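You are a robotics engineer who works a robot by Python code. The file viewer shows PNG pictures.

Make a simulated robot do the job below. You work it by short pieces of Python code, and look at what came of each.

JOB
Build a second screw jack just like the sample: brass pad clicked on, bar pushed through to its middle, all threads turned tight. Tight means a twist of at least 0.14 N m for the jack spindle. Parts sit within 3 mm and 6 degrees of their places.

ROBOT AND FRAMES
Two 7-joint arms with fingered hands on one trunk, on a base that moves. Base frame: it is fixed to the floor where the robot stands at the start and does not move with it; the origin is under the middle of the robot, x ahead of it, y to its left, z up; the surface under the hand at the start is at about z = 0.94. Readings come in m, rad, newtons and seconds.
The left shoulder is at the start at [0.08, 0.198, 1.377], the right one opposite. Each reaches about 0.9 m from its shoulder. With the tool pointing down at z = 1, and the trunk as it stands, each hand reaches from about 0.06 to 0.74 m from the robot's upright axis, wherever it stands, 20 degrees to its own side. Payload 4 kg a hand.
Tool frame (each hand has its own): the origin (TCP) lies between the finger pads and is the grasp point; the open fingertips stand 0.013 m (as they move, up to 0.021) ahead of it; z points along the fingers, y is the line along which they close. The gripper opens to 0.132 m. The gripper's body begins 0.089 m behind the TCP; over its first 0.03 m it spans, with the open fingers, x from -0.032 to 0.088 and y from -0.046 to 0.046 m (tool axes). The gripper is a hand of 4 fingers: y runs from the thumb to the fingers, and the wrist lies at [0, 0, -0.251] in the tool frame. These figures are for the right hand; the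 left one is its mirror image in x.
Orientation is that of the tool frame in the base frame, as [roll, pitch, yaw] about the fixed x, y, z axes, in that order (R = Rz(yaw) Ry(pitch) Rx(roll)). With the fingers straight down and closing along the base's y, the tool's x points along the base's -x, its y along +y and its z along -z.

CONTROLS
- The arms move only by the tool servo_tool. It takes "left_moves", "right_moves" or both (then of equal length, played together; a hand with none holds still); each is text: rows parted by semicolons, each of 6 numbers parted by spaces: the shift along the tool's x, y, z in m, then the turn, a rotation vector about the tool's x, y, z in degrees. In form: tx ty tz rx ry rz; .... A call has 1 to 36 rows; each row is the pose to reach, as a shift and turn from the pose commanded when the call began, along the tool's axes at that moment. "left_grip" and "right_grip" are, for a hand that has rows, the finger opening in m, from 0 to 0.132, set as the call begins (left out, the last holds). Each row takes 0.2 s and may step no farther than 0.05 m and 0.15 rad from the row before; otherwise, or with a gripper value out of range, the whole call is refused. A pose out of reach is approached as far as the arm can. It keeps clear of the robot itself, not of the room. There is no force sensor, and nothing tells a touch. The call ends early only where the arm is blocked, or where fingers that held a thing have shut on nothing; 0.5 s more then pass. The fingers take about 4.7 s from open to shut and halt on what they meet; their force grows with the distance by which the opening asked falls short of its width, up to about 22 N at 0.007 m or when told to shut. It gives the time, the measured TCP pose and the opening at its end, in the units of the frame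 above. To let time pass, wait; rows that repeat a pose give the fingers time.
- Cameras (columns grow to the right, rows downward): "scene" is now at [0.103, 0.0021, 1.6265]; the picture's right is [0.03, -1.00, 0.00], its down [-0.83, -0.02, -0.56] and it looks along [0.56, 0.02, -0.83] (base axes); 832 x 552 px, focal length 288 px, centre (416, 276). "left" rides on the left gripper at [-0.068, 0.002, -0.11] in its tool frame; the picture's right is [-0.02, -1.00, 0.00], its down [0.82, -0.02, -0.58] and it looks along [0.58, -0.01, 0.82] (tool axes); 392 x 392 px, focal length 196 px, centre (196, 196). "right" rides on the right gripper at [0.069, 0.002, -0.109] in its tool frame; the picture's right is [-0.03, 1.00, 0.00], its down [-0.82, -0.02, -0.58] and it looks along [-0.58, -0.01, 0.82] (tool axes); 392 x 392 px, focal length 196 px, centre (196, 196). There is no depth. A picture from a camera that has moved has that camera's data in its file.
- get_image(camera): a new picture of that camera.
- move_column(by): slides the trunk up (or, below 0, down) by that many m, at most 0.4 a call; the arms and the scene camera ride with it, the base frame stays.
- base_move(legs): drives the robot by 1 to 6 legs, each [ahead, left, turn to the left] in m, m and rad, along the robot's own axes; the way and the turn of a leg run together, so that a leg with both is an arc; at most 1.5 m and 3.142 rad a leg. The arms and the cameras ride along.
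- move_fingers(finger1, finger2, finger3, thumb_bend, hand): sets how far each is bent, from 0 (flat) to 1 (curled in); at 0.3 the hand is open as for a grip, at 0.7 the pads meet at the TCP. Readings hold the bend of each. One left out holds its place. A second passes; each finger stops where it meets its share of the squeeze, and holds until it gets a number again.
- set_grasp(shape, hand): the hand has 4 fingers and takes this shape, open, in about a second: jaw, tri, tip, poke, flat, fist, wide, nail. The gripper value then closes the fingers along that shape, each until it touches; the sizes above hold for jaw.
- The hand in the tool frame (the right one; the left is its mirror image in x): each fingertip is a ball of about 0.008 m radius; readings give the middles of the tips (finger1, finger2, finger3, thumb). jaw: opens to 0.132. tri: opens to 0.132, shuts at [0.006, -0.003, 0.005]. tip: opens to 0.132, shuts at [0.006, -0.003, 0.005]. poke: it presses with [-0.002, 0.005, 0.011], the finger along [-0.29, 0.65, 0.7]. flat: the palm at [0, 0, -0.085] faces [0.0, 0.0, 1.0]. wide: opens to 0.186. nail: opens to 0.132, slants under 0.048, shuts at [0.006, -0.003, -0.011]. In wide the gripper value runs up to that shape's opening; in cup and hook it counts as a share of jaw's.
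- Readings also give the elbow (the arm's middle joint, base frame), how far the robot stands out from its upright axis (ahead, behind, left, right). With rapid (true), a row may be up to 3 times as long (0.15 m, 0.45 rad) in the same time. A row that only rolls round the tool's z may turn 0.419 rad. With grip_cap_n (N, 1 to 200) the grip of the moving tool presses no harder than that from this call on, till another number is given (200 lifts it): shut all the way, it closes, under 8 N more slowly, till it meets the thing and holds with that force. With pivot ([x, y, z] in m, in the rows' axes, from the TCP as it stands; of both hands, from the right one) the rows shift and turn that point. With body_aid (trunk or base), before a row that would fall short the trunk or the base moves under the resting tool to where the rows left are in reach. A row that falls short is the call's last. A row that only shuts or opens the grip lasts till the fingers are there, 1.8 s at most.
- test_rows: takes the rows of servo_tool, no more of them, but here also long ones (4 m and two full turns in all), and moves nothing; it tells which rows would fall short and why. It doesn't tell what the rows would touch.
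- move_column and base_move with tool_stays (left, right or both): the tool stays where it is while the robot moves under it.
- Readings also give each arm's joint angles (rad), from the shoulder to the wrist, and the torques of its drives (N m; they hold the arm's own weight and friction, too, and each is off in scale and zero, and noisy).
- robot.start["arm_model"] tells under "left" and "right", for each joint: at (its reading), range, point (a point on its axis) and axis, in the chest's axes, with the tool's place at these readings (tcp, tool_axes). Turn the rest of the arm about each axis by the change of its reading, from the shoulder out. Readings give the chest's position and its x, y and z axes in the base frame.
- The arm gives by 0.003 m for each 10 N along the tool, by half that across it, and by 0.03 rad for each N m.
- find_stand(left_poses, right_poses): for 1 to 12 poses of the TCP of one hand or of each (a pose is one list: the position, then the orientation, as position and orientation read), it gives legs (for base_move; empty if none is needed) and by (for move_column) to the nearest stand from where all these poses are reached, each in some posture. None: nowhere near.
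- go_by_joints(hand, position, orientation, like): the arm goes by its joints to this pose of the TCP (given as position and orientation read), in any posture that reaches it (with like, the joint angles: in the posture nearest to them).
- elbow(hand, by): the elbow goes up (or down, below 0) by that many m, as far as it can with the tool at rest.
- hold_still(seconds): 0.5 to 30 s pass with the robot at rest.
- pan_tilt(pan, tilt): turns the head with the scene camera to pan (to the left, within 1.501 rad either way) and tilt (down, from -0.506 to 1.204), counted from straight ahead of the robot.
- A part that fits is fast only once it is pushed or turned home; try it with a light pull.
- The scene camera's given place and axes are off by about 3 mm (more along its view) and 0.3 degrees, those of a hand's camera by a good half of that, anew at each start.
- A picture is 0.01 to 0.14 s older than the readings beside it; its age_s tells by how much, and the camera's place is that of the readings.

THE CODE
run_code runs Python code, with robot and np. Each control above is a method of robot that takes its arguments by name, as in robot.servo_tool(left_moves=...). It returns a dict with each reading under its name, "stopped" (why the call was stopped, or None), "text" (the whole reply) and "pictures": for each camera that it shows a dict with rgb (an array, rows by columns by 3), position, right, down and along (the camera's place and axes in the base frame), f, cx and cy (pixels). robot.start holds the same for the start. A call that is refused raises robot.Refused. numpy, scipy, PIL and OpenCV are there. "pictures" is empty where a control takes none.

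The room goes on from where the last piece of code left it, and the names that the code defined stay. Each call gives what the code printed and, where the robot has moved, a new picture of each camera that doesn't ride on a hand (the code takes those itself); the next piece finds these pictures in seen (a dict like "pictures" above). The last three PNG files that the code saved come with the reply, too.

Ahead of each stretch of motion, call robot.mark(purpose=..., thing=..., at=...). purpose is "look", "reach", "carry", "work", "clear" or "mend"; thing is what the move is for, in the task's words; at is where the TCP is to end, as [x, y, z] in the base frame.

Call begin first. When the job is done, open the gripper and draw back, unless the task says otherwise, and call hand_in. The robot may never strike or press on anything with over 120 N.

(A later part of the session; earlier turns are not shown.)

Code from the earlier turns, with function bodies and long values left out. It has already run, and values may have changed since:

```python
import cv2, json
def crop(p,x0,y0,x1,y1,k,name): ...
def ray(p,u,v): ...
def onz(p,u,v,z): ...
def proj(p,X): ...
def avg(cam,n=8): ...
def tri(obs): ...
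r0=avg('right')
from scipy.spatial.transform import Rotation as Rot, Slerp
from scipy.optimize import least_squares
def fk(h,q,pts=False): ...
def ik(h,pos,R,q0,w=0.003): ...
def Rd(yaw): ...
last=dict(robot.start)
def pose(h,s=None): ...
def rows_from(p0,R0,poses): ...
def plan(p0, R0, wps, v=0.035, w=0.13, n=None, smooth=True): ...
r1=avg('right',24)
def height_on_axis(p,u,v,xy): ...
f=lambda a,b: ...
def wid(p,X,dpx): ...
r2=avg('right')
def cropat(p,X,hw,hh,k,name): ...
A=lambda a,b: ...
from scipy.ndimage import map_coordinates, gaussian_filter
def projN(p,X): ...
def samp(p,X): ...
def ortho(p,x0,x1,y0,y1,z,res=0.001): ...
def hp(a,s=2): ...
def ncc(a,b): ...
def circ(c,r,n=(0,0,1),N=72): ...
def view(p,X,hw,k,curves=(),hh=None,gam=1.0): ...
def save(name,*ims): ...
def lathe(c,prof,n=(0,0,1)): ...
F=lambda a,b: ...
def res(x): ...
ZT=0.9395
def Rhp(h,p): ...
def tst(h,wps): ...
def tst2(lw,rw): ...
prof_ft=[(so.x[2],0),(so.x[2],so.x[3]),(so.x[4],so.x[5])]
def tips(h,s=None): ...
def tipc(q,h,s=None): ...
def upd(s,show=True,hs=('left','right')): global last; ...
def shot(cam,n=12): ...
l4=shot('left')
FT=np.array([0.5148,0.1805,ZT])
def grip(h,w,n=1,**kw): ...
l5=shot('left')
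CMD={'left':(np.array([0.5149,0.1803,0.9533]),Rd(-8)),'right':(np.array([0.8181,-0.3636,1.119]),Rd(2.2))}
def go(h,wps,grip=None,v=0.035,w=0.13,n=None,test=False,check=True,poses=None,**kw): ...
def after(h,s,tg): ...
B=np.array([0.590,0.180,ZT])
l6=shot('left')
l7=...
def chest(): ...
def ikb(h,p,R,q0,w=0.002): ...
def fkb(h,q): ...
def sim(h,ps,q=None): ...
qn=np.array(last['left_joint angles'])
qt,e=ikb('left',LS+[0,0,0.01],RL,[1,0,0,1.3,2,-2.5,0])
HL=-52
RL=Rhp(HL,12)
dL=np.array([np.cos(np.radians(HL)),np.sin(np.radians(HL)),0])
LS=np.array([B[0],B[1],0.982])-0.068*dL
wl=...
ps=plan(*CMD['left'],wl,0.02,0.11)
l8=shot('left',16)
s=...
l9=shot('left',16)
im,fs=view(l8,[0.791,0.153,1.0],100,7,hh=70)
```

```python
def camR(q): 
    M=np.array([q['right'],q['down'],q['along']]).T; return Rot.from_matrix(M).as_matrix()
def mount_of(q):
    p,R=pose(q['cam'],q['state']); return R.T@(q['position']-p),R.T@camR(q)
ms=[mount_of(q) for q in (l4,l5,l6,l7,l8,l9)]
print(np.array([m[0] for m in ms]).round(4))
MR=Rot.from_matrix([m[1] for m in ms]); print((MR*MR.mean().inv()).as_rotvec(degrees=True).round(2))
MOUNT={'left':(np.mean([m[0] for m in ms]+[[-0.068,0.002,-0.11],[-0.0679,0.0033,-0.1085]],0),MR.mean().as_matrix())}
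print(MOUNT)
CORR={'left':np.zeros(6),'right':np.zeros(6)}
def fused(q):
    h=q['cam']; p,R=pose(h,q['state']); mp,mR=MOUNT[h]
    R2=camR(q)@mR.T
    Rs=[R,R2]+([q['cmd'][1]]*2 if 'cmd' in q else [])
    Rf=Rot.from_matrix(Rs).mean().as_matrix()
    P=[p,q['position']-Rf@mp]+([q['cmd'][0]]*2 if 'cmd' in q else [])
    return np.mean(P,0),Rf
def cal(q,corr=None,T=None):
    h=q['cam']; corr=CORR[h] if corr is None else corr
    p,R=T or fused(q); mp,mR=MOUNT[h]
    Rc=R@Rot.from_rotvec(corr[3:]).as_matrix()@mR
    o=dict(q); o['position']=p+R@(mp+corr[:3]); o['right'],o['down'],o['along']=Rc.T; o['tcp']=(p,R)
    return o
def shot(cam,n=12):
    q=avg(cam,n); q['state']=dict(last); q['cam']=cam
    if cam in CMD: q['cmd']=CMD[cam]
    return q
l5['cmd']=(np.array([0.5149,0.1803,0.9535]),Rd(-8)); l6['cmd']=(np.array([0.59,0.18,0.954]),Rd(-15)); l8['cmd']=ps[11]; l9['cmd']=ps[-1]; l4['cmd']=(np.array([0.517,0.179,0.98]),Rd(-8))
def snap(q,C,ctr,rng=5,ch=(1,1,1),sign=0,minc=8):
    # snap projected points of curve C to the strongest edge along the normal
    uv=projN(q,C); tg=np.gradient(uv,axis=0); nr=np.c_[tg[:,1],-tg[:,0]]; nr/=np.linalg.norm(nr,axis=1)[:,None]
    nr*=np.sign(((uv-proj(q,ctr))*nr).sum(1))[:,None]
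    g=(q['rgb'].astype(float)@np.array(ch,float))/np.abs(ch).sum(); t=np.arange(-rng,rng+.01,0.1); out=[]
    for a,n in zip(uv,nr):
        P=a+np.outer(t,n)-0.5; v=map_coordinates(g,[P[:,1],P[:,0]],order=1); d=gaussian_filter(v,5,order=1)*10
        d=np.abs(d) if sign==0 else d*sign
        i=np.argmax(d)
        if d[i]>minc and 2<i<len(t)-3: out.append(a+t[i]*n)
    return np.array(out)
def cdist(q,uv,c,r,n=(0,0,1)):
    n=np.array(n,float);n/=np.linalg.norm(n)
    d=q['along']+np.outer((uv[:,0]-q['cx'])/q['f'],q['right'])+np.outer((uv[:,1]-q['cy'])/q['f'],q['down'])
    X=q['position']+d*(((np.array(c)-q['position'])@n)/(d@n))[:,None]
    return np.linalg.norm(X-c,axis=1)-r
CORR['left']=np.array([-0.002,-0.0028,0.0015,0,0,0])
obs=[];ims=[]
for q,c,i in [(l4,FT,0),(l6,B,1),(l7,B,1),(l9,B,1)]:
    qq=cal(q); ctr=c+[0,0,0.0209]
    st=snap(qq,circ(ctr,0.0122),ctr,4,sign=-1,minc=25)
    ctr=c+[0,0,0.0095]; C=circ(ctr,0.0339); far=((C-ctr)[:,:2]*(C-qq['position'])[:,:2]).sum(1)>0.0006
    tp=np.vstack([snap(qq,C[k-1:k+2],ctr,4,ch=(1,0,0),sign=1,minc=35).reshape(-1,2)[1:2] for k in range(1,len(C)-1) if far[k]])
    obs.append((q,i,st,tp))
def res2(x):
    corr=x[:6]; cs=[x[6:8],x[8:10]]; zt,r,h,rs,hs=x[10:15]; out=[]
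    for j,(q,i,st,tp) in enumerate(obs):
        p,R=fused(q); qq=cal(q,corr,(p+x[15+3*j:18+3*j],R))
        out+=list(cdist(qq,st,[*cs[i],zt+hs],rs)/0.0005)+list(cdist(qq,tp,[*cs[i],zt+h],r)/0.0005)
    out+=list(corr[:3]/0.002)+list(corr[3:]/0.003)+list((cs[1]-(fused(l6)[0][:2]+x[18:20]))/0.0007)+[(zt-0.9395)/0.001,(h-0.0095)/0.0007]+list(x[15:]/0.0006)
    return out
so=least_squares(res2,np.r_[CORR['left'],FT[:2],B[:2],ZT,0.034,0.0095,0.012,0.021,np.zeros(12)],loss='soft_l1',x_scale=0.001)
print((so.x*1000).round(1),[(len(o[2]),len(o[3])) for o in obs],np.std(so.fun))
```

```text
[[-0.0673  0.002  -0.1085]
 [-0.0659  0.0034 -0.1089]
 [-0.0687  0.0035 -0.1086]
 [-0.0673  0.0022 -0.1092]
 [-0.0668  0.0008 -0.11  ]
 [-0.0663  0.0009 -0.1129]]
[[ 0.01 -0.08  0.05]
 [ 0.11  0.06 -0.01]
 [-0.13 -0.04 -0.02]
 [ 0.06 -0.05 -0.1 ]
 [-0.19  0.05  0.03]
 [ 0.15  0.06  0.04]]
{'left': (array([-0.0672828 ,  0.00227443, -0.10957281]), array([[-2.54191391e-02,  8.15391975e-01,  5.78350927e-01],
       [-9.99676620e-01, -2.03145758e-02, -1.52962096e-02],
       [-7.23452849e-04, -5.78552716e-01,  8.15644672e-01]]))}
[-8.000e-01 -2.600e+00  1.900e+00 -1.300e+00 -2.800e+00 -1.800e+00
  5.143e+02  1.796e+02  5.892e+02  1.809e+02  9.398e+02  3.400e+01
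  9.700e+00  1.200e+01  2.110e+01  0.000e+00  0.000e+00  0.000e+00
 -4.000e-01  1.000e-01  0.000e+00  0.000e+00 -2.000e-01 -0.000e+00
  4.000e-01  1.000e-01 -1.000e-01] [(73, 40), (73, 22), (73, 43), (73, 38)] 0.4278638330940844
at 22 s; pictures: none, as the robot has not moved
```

```python
CORR['left']=so.x[:6].copy(); B=np.array([so.x[8],so.x[9],0.9398]); ZT=0.9398
c8=cal(l8); p_,R_=fused(l9); c9=cal(l9,T=(p_+so.x[24:27],R_))
def side(q,xy,z0,z1,hw=0.04,res=0.00015,gam=0.85,grid=True):
    # image resampled on the vertical plane through xy that faces the camera
    d=np.array(xy[:2])-q['position'][:2]; d/=np.linalg.norm(d); e=np.array([d[1],-d[0],0])
    zs=np.arange(z1,z0,-res); us=np.arange(-hw,hw,res)
    G=np.array([xy[0],xy[1],0])+zs[:,None,None]*np.array([0,0,1.])+us[None,:,None]*e
    uv=(projN(q,G)-0.5).astype(np.float32)
    im=cv2.remap(q['rgb'],uv[...,0],uv[...,1],cv2.INTER_CUBIC); im=(255*(im/255.)**gam).astype(np.uint8)
    if grid:
        for z in np.arange(np.ceil(z0*200)/200,z1,0.005):
            y=int(round((z1-z)/res))
            for u in np.arange(-int(hw*200)/200,hw,0.005): cv2.circle(im,(int(round((u+hw)/res)),y),2 if abs(u)<1e-6 else 1,(0,255,255) if abs(u)<1e-6 else (0,255,0),-1)
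            if round(z*1000)%10==0: cv2.putText(im,'%d'%round(z*1000),(2,y-2),0,0.45,(0,0,255),1)
    return im
o1=(c8,11+533/7,18+125/7); 
SA=np.array([0.7915,0.1555])
save('a.png',side(c8,SA,0.935,1.085),side(c9,SA,0.935,1.085))
save('b.png',side(c9,[0.623,-0.396],0.925,1.02,0.03,0.00012),side(c9,[0.891,-0.196],0.925,1.02,0.04,0.00012))
save('c.png',side(c9,[0.612,-0.007],0.92,1.02,0.05,0.00012),side(c8,[0.612,-0.007],0.92,1.02,0.05,0.00012))
print(c9['position'],c8['position'])
```

```text
[0.4910831  0.3056742  1.07029467] [0.58609963 0.25728977 1.11530536]
at 22 s; pictures: a.png, b.png, c.png
```

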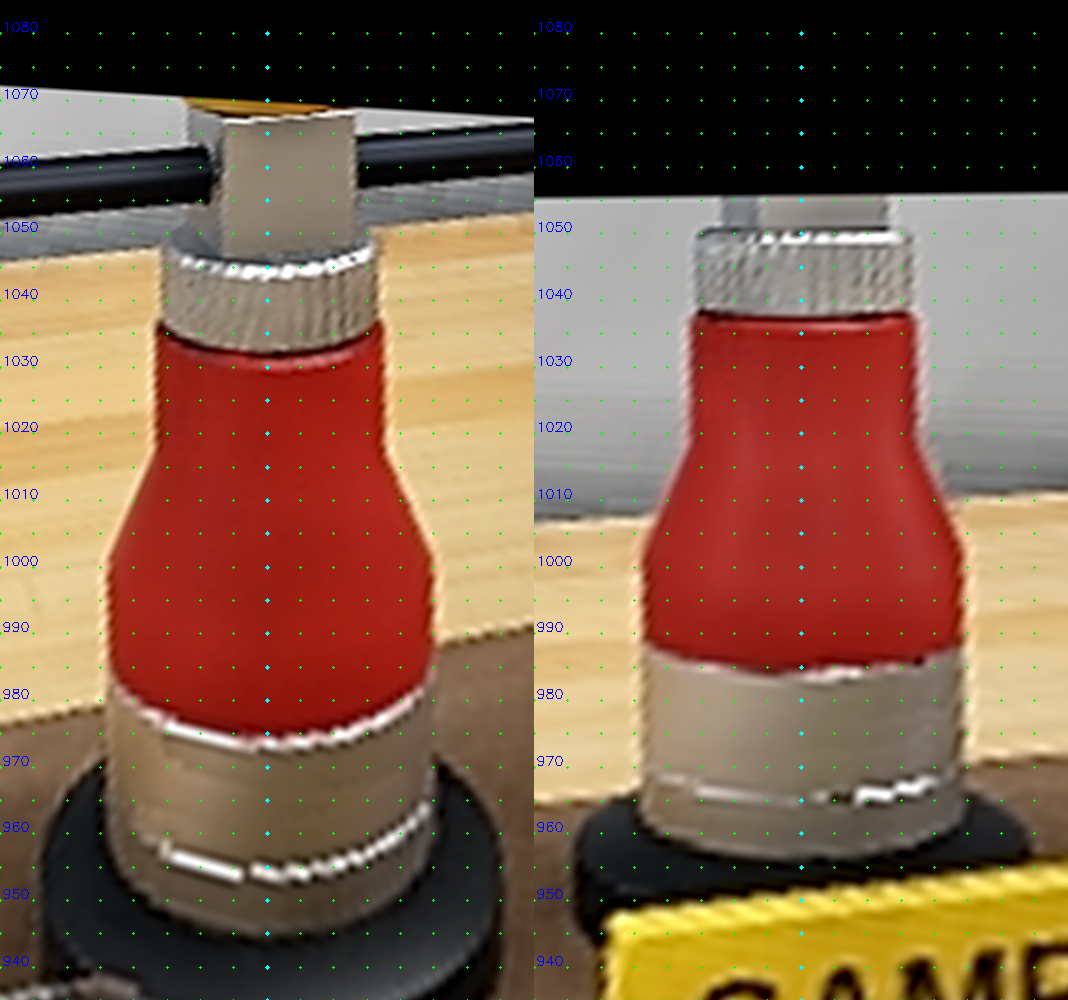

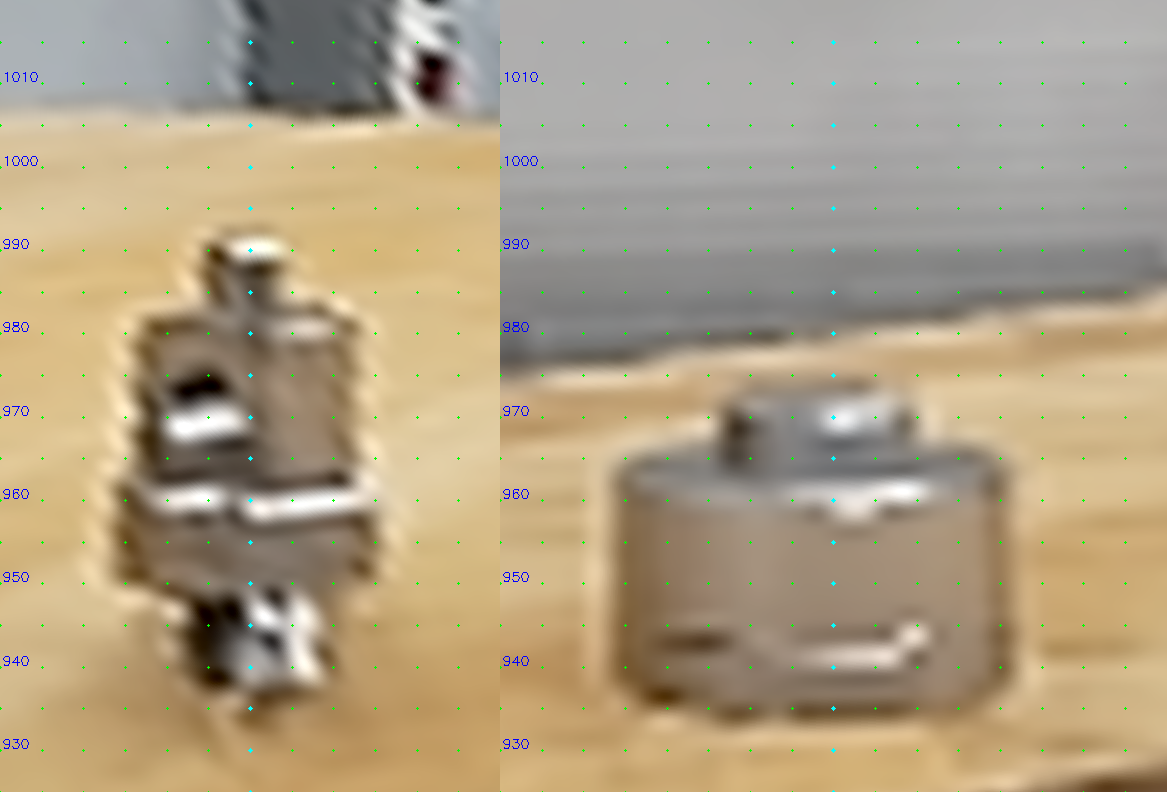

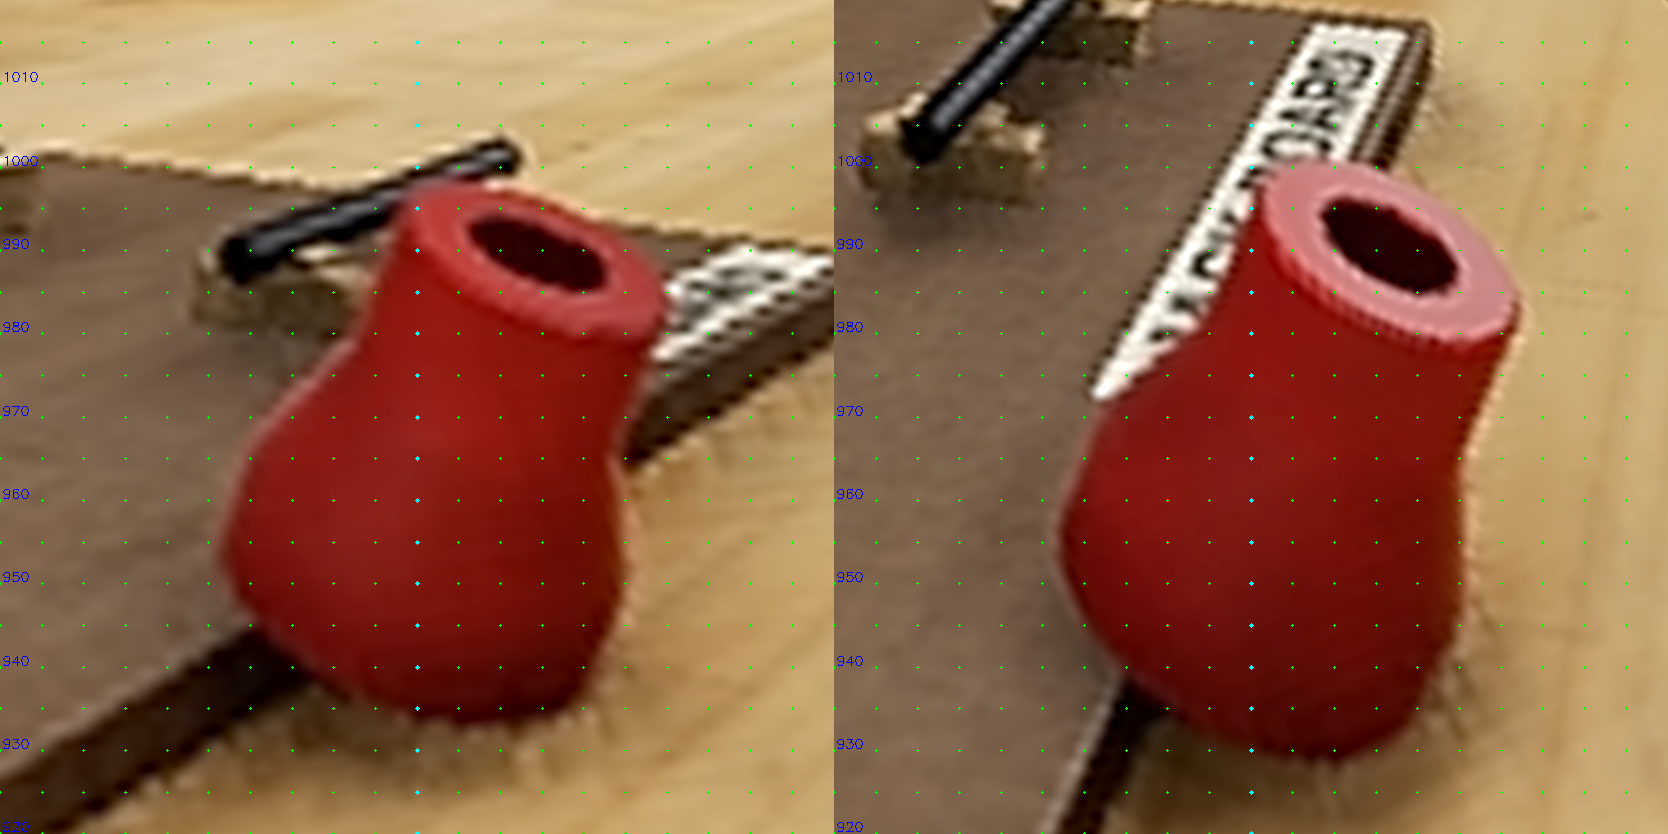

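```python
SP=np.array([0.8905,-0.197,ZT]); prof_sp=[(0.024,0),(0.024,0.026),(0.012,0.035)]
prof_ft=[(0.034,0),(0.034,0.0097),(0.012,0.021)]
robot.mark(purpose='reach',thing='tall steel spacer',at=[SP[0],SP[1],0.961])
s=go('right',[([SP[0]-0.004,SP[1]-0.02,1.04],Rd(9)),([SP[0],SP[1],1.0],Rd(10))],grip=0.068,v=0.022)
r4=shot('right',16); l10=shot('left',4)
r2['state']={'right_position':[0.8188,-0.3638,1.1178],'right_orientation':[3.138,0.0,-3.103]}; r2['cam']='right'
r1['state']={'right_position':[0.5292,-0.3986,1.0813],'right_orientation':[3.142,0.004,3.001]}; r1['cam']='right'
r0['state']=robot.start; r0['cam']='right'
RS=[r0,r1,r2,r4]
def remount(h,L,extra=()):
    ms=[mount_of(q) for q in L]; print(np.array([m[0] for m in ms]).round(4))
    MOUNT[h]=(np.mean([m[0] for m in ms]+list(extra),0),Rot.from_matrix([m[1] for m in ms]).mean().as_matrix())
remount('right',RS,[[0.069,0.002,-0.109]])
c=cal(r4)
save('a.png',view(c,SP,120,5,[k[::2] for k in lathe(SP,prof_sp)]+tipc(c,'right'),gam=0.8)[0])
```

```text
t 26.0 stopped None chest [0.2263, -0.0662, 1.4091]
right [0.8899, -0.1966, 1.0016] [-3.14, 0.0, -2.964] w 0.0682 q [0.089, 0.489, 0.639, 0.667, 2.334, 2.248, 0.677] tau [-0.16, 13.65, 14.77, 6.03, -0.04, -0.02, 0.02]
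right meas-cmd mm/deg [-0.6   0.4   1.6  -0.09 -0.02  0.18]
[[ 0.0688  0.0012 -0.1082]
 [ 0.0666  0.0007 -0.1086]
 [ 0.0679  0.0021 -0.111 ]
 [ 0.0678  0.0008 -0.1086]]
origin 76 29 k 5
at 26 s; pictures: scene, a.png
```

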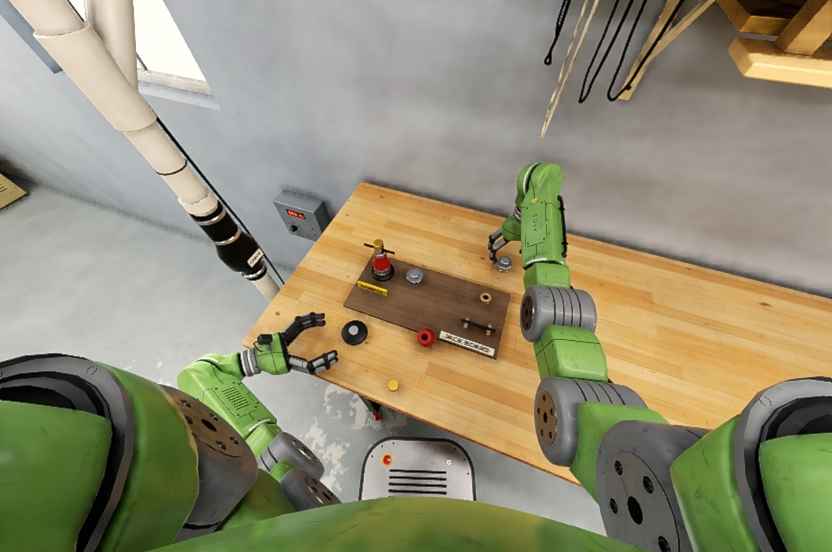

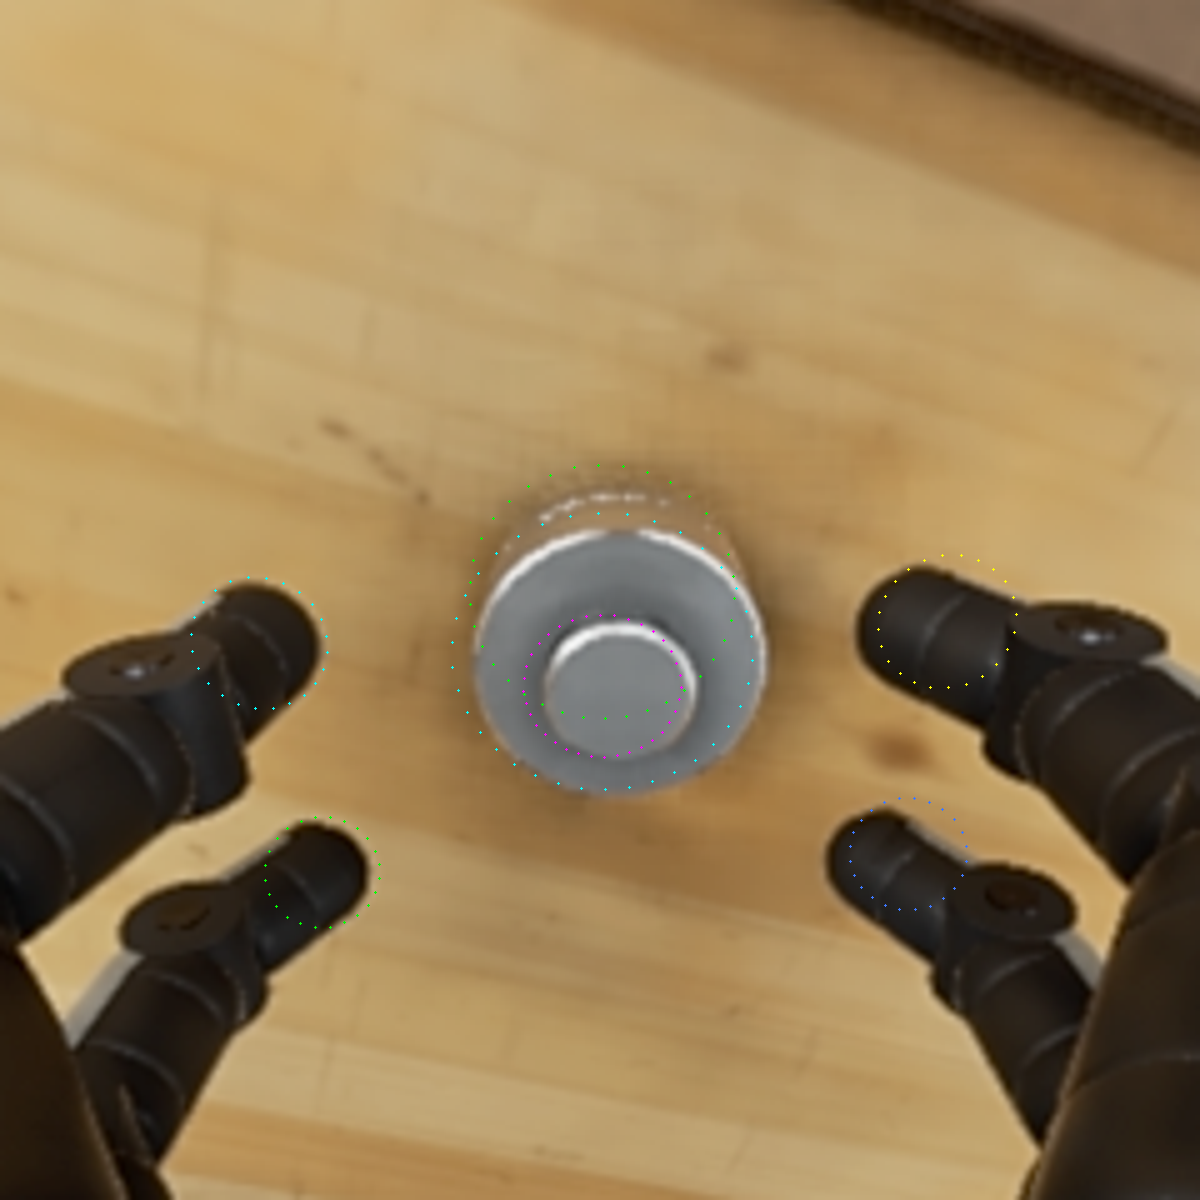

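```python
CORR['right']=np.array([0.0013,0.002,0,0,0,0])
SP=np.array([0.890,-0.1925,ZT])
s=go('right',[([SP[0],SP[1],0.975],Rd(10)),([SP[0],SP[1],0.960],Rd(10))],grip=0.056,v=0.013)
s=grip('right',0.025)
r5=shot('right',16); RS.append(r5); remount('right',RS,[[0.069,0.002,-0.109]])
c=cal(r5); tc=c['tcp'][0]
save('a.png',view(c,SP,90,6,[k[::2] for k in lathe([tc[0],tc[1],ZT],prof_sp)]+tipc(c,'right'),gam=0.8)[0])
```

```text
t 27.5 stopped None chest [0.2264, -0.0661, 1.4091]
right [0.8893, -0.1921, 0.962] [-3.14, 0.0, -2.964] w 0.0553 q [0.082, 0.508, 0.525, 0.679, 2.414, 2.115, 0.764] tau [0.11, 13.53, 14.72, 6.24, 0.04, -0.06, 0.06]
right meas-cmd mm/deg [-0.7   0.4   2.   -0.09 -0.02  0.18]
t 29.1 stopped None chest [0.2279, -0.0668, 1.409]
right [0.8891, -0.1918, 0.962] [-3.14, 0.0, -2.964] w 0.0318 q [0.082, 0.503, 0.531, 0.682, 2.412, 2.119, 0.763] tau [-0.39, 14.98, 16.71, 7.27, -0.11, 0.09, -0.06]
[[0.0185, 0.0209, 0.0038], [-0.0171, 0.0227, 0.0051], [-0.0184, -0.0235, 0.0055], [0.0195, -0.0209, 0.004]] [0.63, 0.61, 0.61, 0.61]
[[ 0.0688  0.0012 -0.1082]
 [ 0.0666  0.0007 -0.1086]
 [ 0.0679  0.0021 -0.111 ]
 [ 0.0678  0.0008 -0.1086]
 [ 0.0686  0.0004 -0.1089]]
origin 103 81 k 6
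at 29 s; pictures: scene, a.png
```

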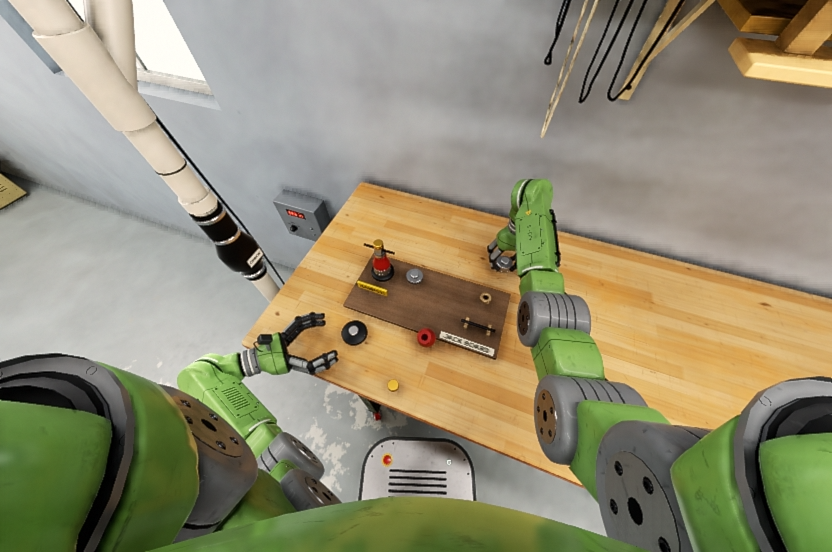

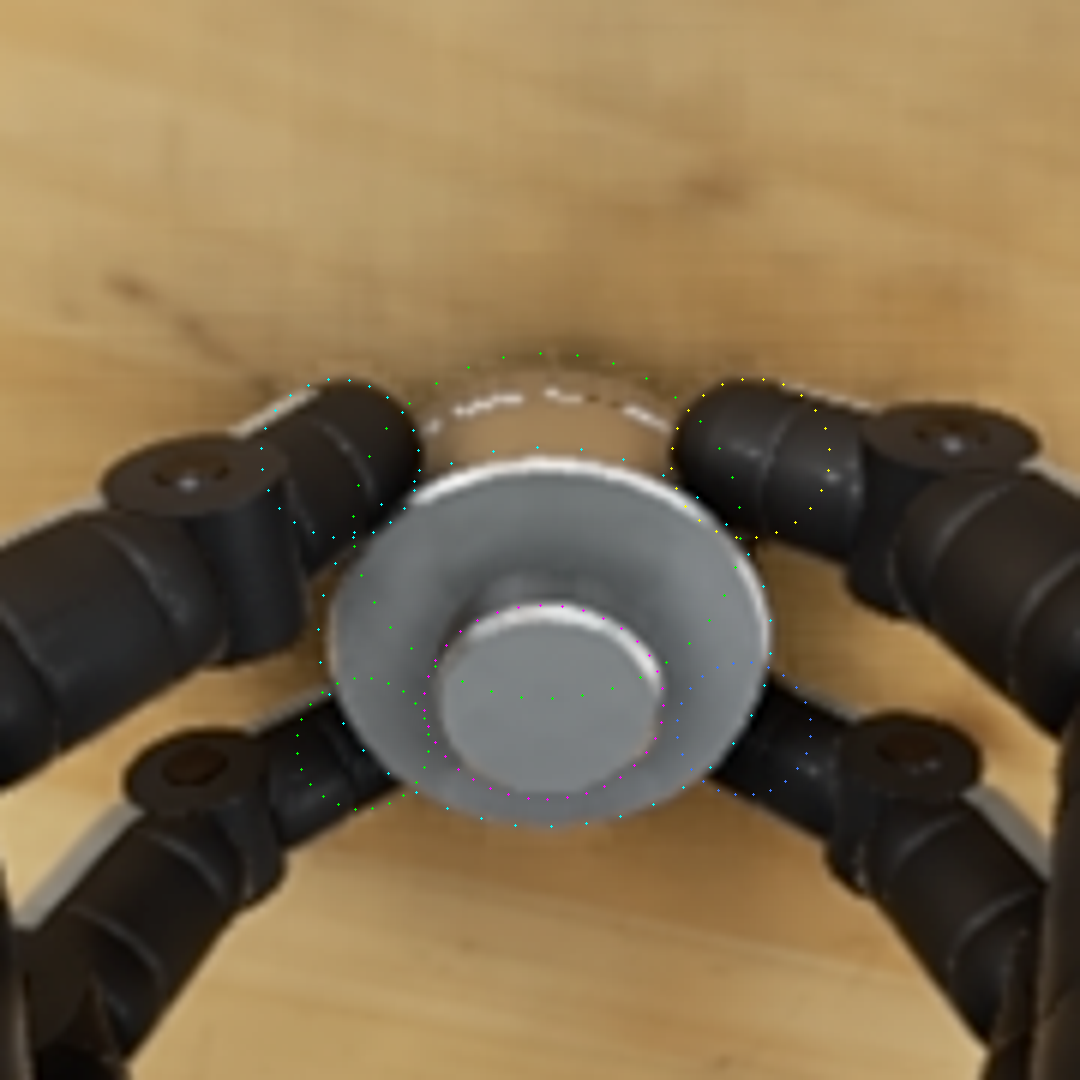

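```python
CMD['right']=(CMD['right'][0]+[-0.0006,0.0004,0.0015],CMD['right'][1])
YR=38
robot.mark(purpose='carry',thing='tall steel spacer',at=[B[0],B[1],0.9735])
s=go('right',[([SP[0]-0.002,SP[1]+0.002,1.0],Rd(10)),([0.83,-0.13,1.04],Rd(15)),([0.65,0.10,1.04],Rd(33)),([B[0]+0.003,B[1]-0.004,1.012],Rd(YR)),([B[0],B[1],0.992],Rd(YR))],v=0.032)
r6=shot('right',16); l11=shot('left',16); RS.append(r6); remount('right',RS,[[0.069,0.002,-0.109]])
TL=c9['tcp']
def look(profs,X,hwl=60,kl=7,hwr=70,kr=6,name='a.png',gam=0.8):
    global rr,ll,cr,cl
    rr=shot('right',16); ll=shot('left',16); cr=cal(rr); cl=cal(ll,T=TL)
    cv=[k[::2] for k in profs]
    save(name,view(cl,X,hwl,kl,cv,gam=gam)[0],view(cr,X,hwr,kr,cv,gam=gam)[0])
tc=CMD['right'][0]
look(lathe(B,prof_ft)+lathe(tc-[0,0,0.0217],prof_sp),B+[0,0,0.025])
save('b.png',side(cl,B,0.90,1.02,0.045,0.00012),side(c9,B,0.90,1.02,0.045,0.00012))
```

```text
t 34.1 stopped None chest [0.2261, -0.0645, 1.4083]
right [0.5871, 0.1808, 0.9924] [3.141, 0.004, -2.483] w 0.0313 q [-0.867, 0.185, 0.794, 0.92, 2.21, 2.426, 1.026] tau [-0.35, 12.23, 16.64, 7.15, -0.07, 0.06, -0.04]
right meas-cmd mm/deg [-2.08 -0.06  0.4   0.17 -0.16 -0.27]
[[ 0.0688  0.0012 -0.1082]
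 [ 0.0666  0.0007 -0.1086]
 [ 0.0679  0.0021 -0.111 ]
 [ 0.0678  0.0008 -0.1086]
 [ 0.0686  0.0004 -0.1089]
 [ 0.0686  0.002  -0.1094]]
origin 133 89 k 7
origin 123 98 k 6
at 34 s; pictures: scene, a.png, b.png
```

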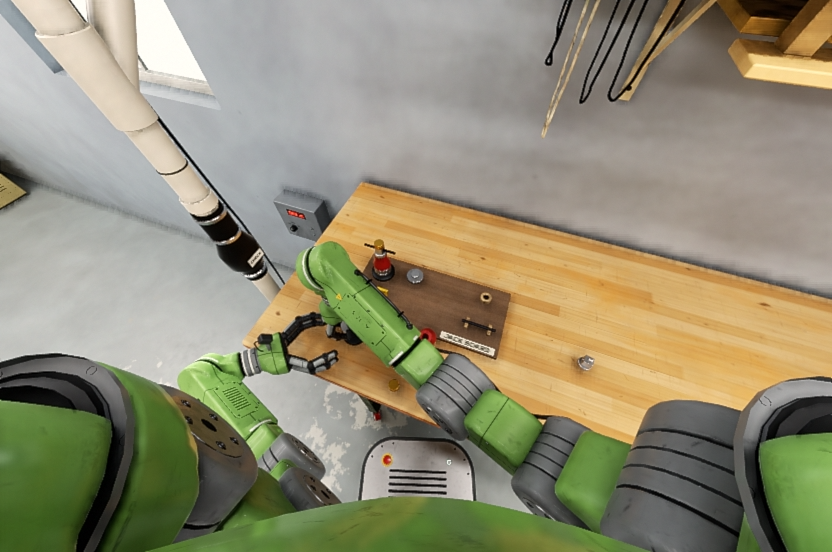

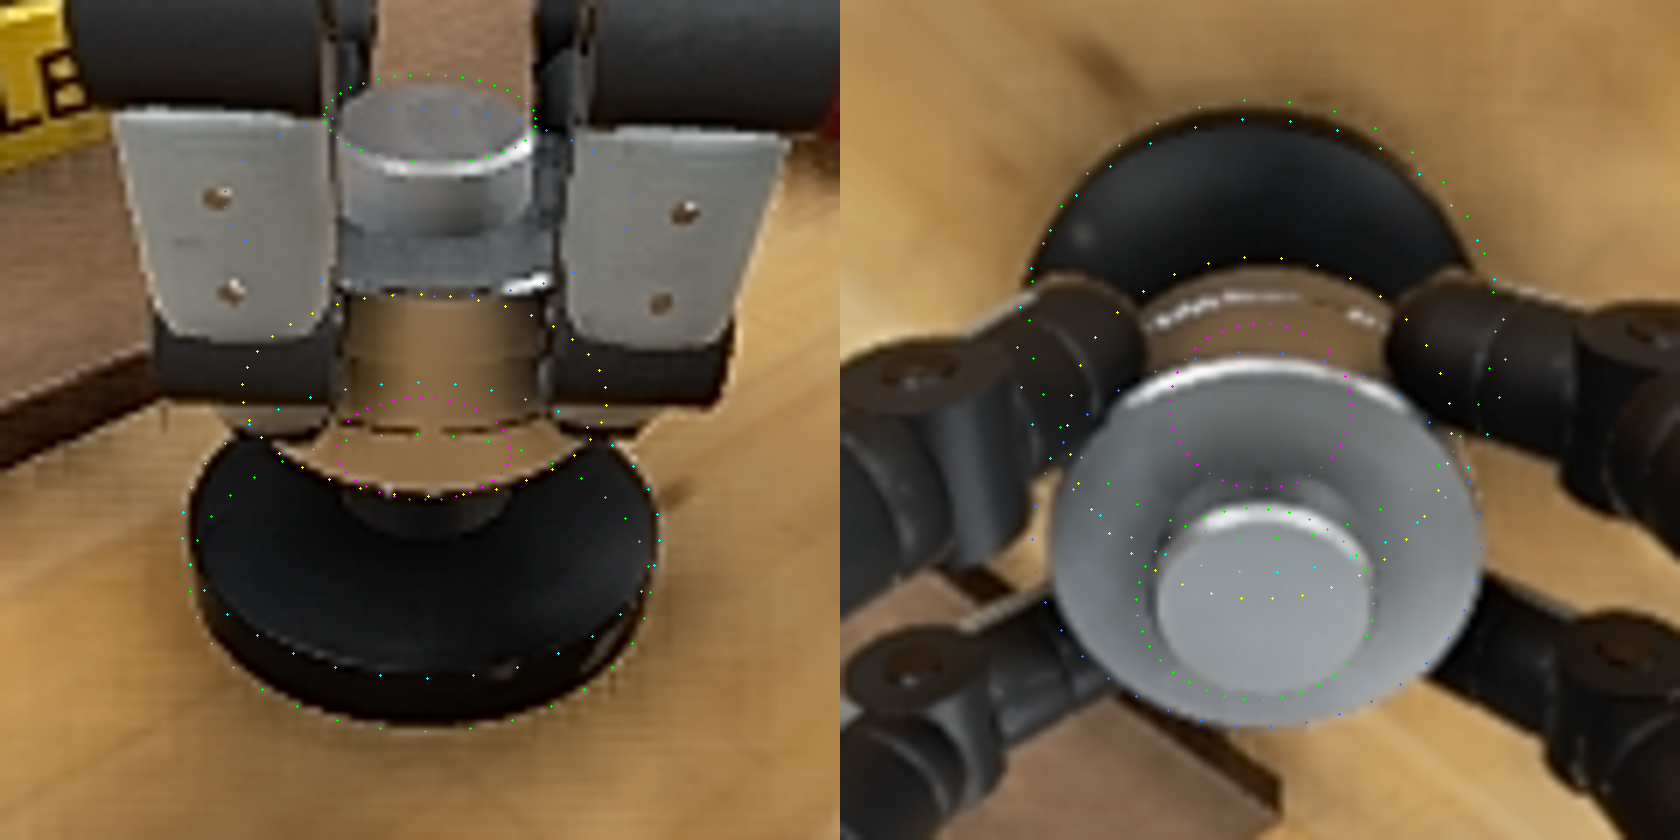

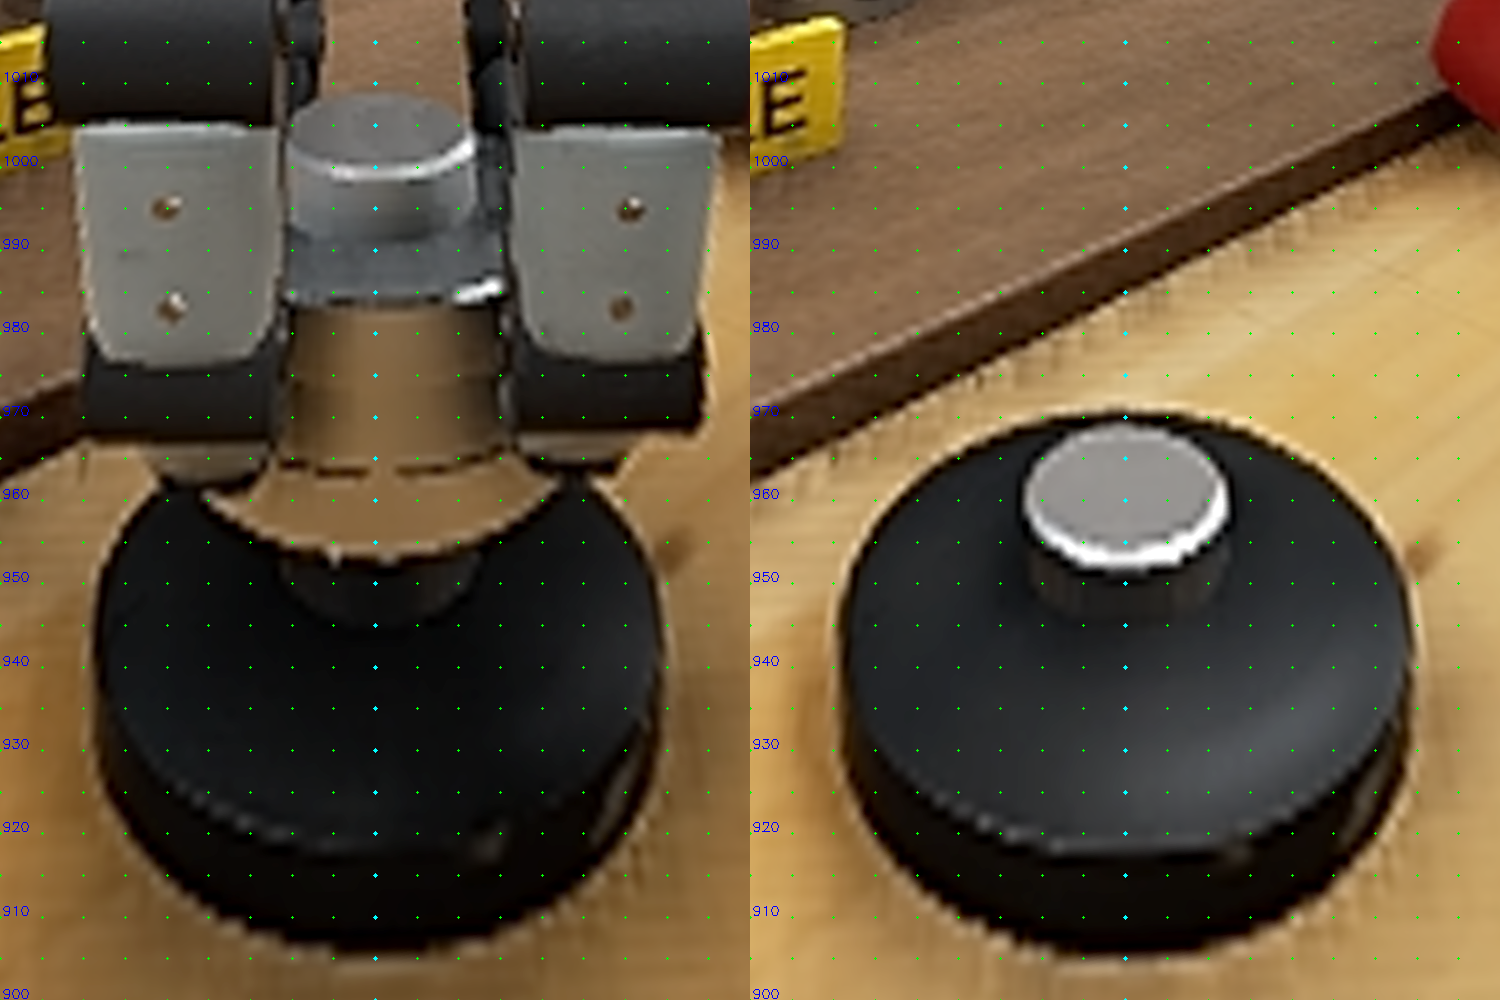

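```python
BR=B[:2]+[0.0014,-0.0010]
def at(z,xy=None): 
    xy=BR if xy is None else xy
    return np.array([xy[0],xy[1],z])
s=go('right',None,poses=[(at(z),Rd(YR)) for z in (0.988,0.984,0.981,0.978,0.9755,0.974)])
tc=CMD['right'][0]
look(lathe(B,prof_ft)+lathe(B+[0,0,0.012],prof_sp),B+[0,0,0.025])
save('b.png',side(cl,B,0.90,1.02,0.045,0.00012),side(c9,B,0.90,1.02,0.045,0.00012))
```

```text
t 35.8 stopped None chest [0.2259, -0.0646, 1.4083]
right [0.589, 0.1801, 0.975] [3.141, 0.004, -2.483] w 0.031 q [-0.86, 0.192, 0.74, 0.935, 2.253, 2.365, 1.065] tau [-0.52, 11.71, 15.63, 7.2, 0.02, 0.03, 0.04]
right meas-cmd mm/deg [-1.58  0.24  1.    0.17 -0.16 -0.27]
origin 133 89 k 7
origin 125 109 k 6
at 36 s; pictures: scene, a.png, b.png
```

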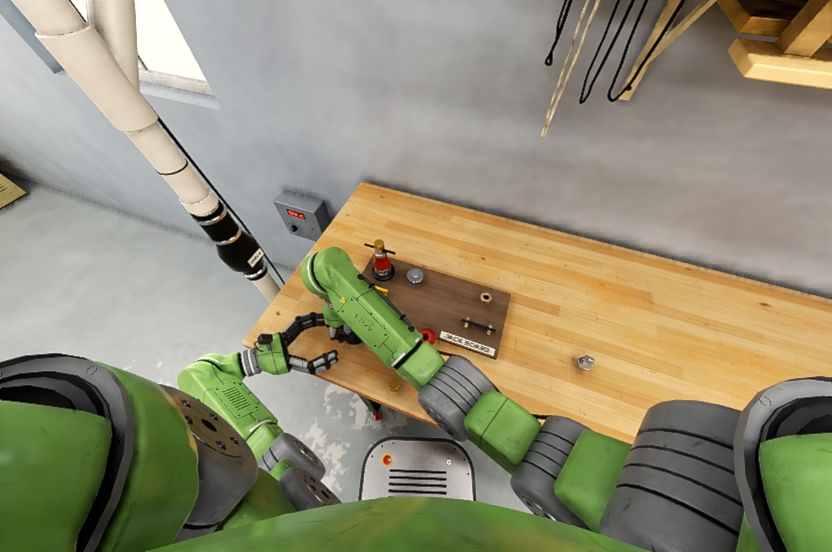

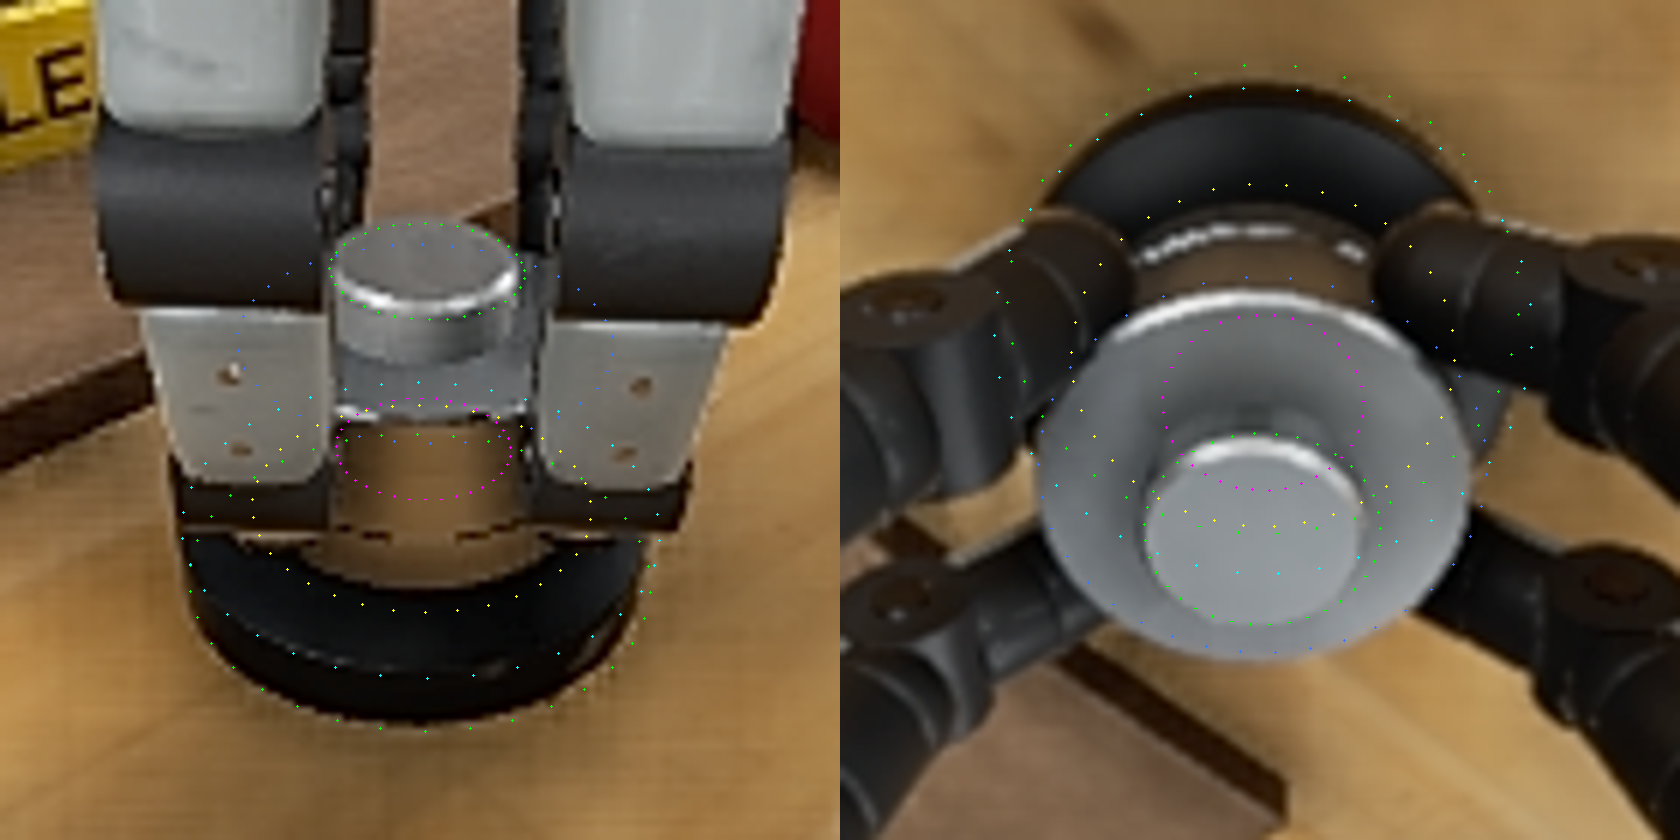

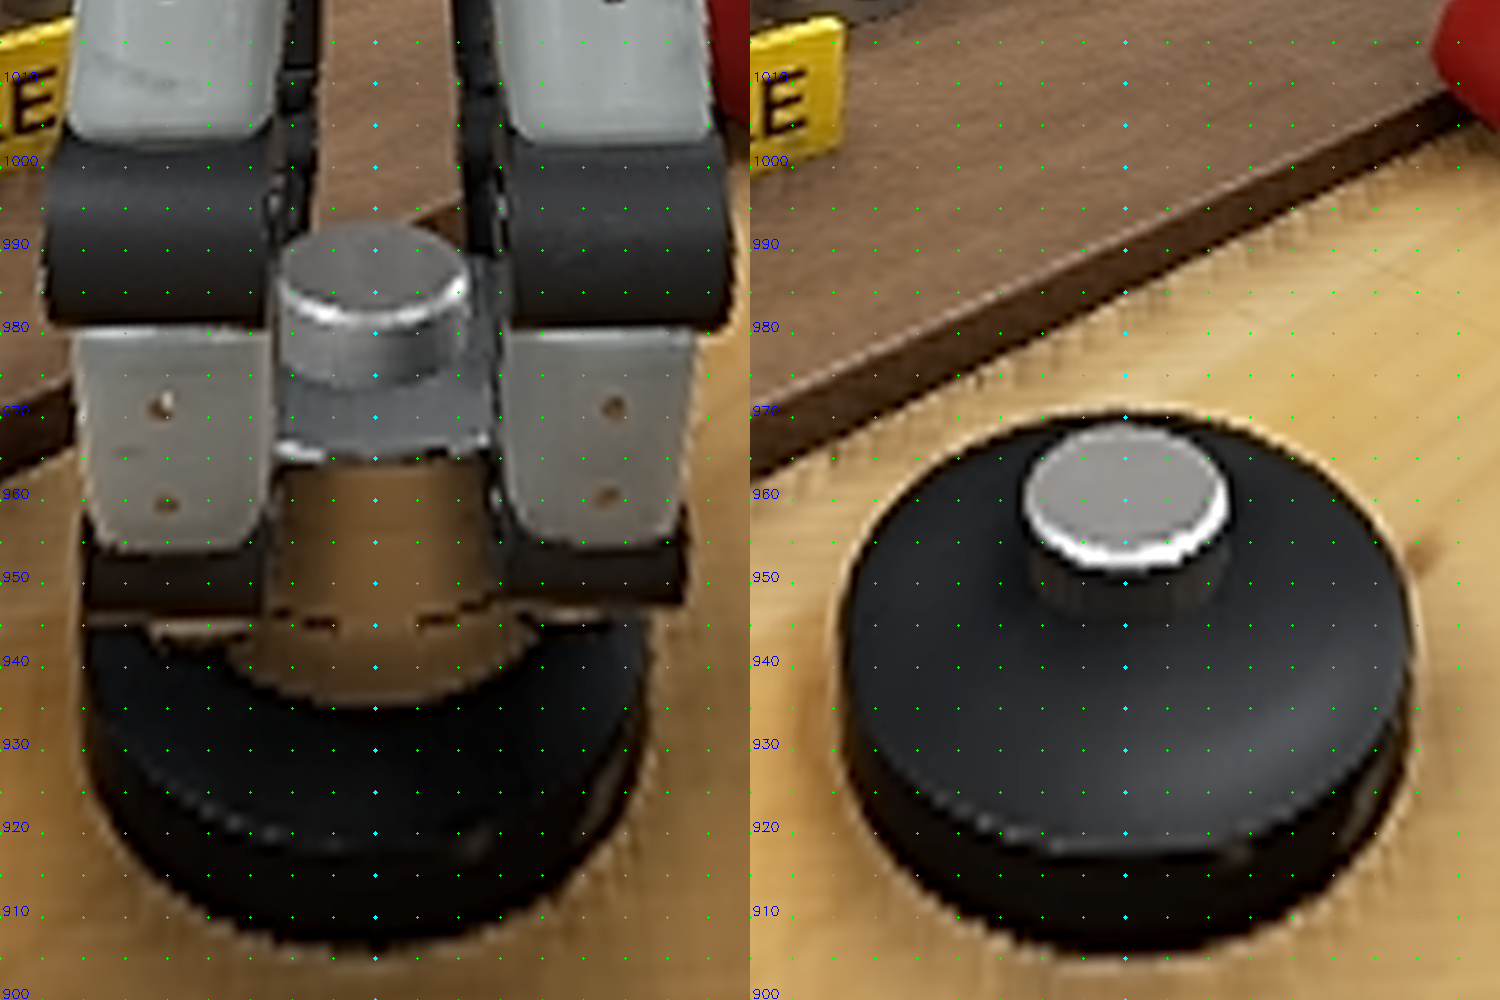

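```python
robot.mark(purpose='work',thing='tall steel spacer, press home on the foot',at=list(at(0.967)))
cl_prev=cl
s=go('right',None,poses=[(at(z),Rd(YR)) for z in (0.972,0.970,0.968,0.9665)])
print(last['right_fingertips'])
look(lathe(B,prof_ft)+lathe(B+[0,0,0.012],prof_sp),B+[0,0,0.025])
save('b.png',side(cl,B,0.90,1.02,0.045,0.00012),side(cl_prev,B,0.90,1.02,0.045,0.00012))
```

```text
t 37.1 stopped None chest [0.2245, -0.0664, 1.4095]
right [0.5889, 0.1809, 0.9744] [-3.14, 0.01, -2.483] w 0.0315 q [-0.86, 0.202, 0.724, 0.934, 2.262, 2.349, 1.077] tau [-0.68, 7.36, 9.33, 3.63, 0.14, -0.45, -0.04]
right meas-cmd mm/deg [-1.68  1.04  7.9   0.28 -0.51 -0.27]
[[0.0175, 0.0197, 0.004], [-0.0178, 0.023, 0.0039], [-0.0181, -0.023, 0.0037], [0.0195, -0.0209, 0.004]]
origin 133 89 k 7
origin 125 112 k 6
at 37 s; pictures: scene, a.png, b.png
```

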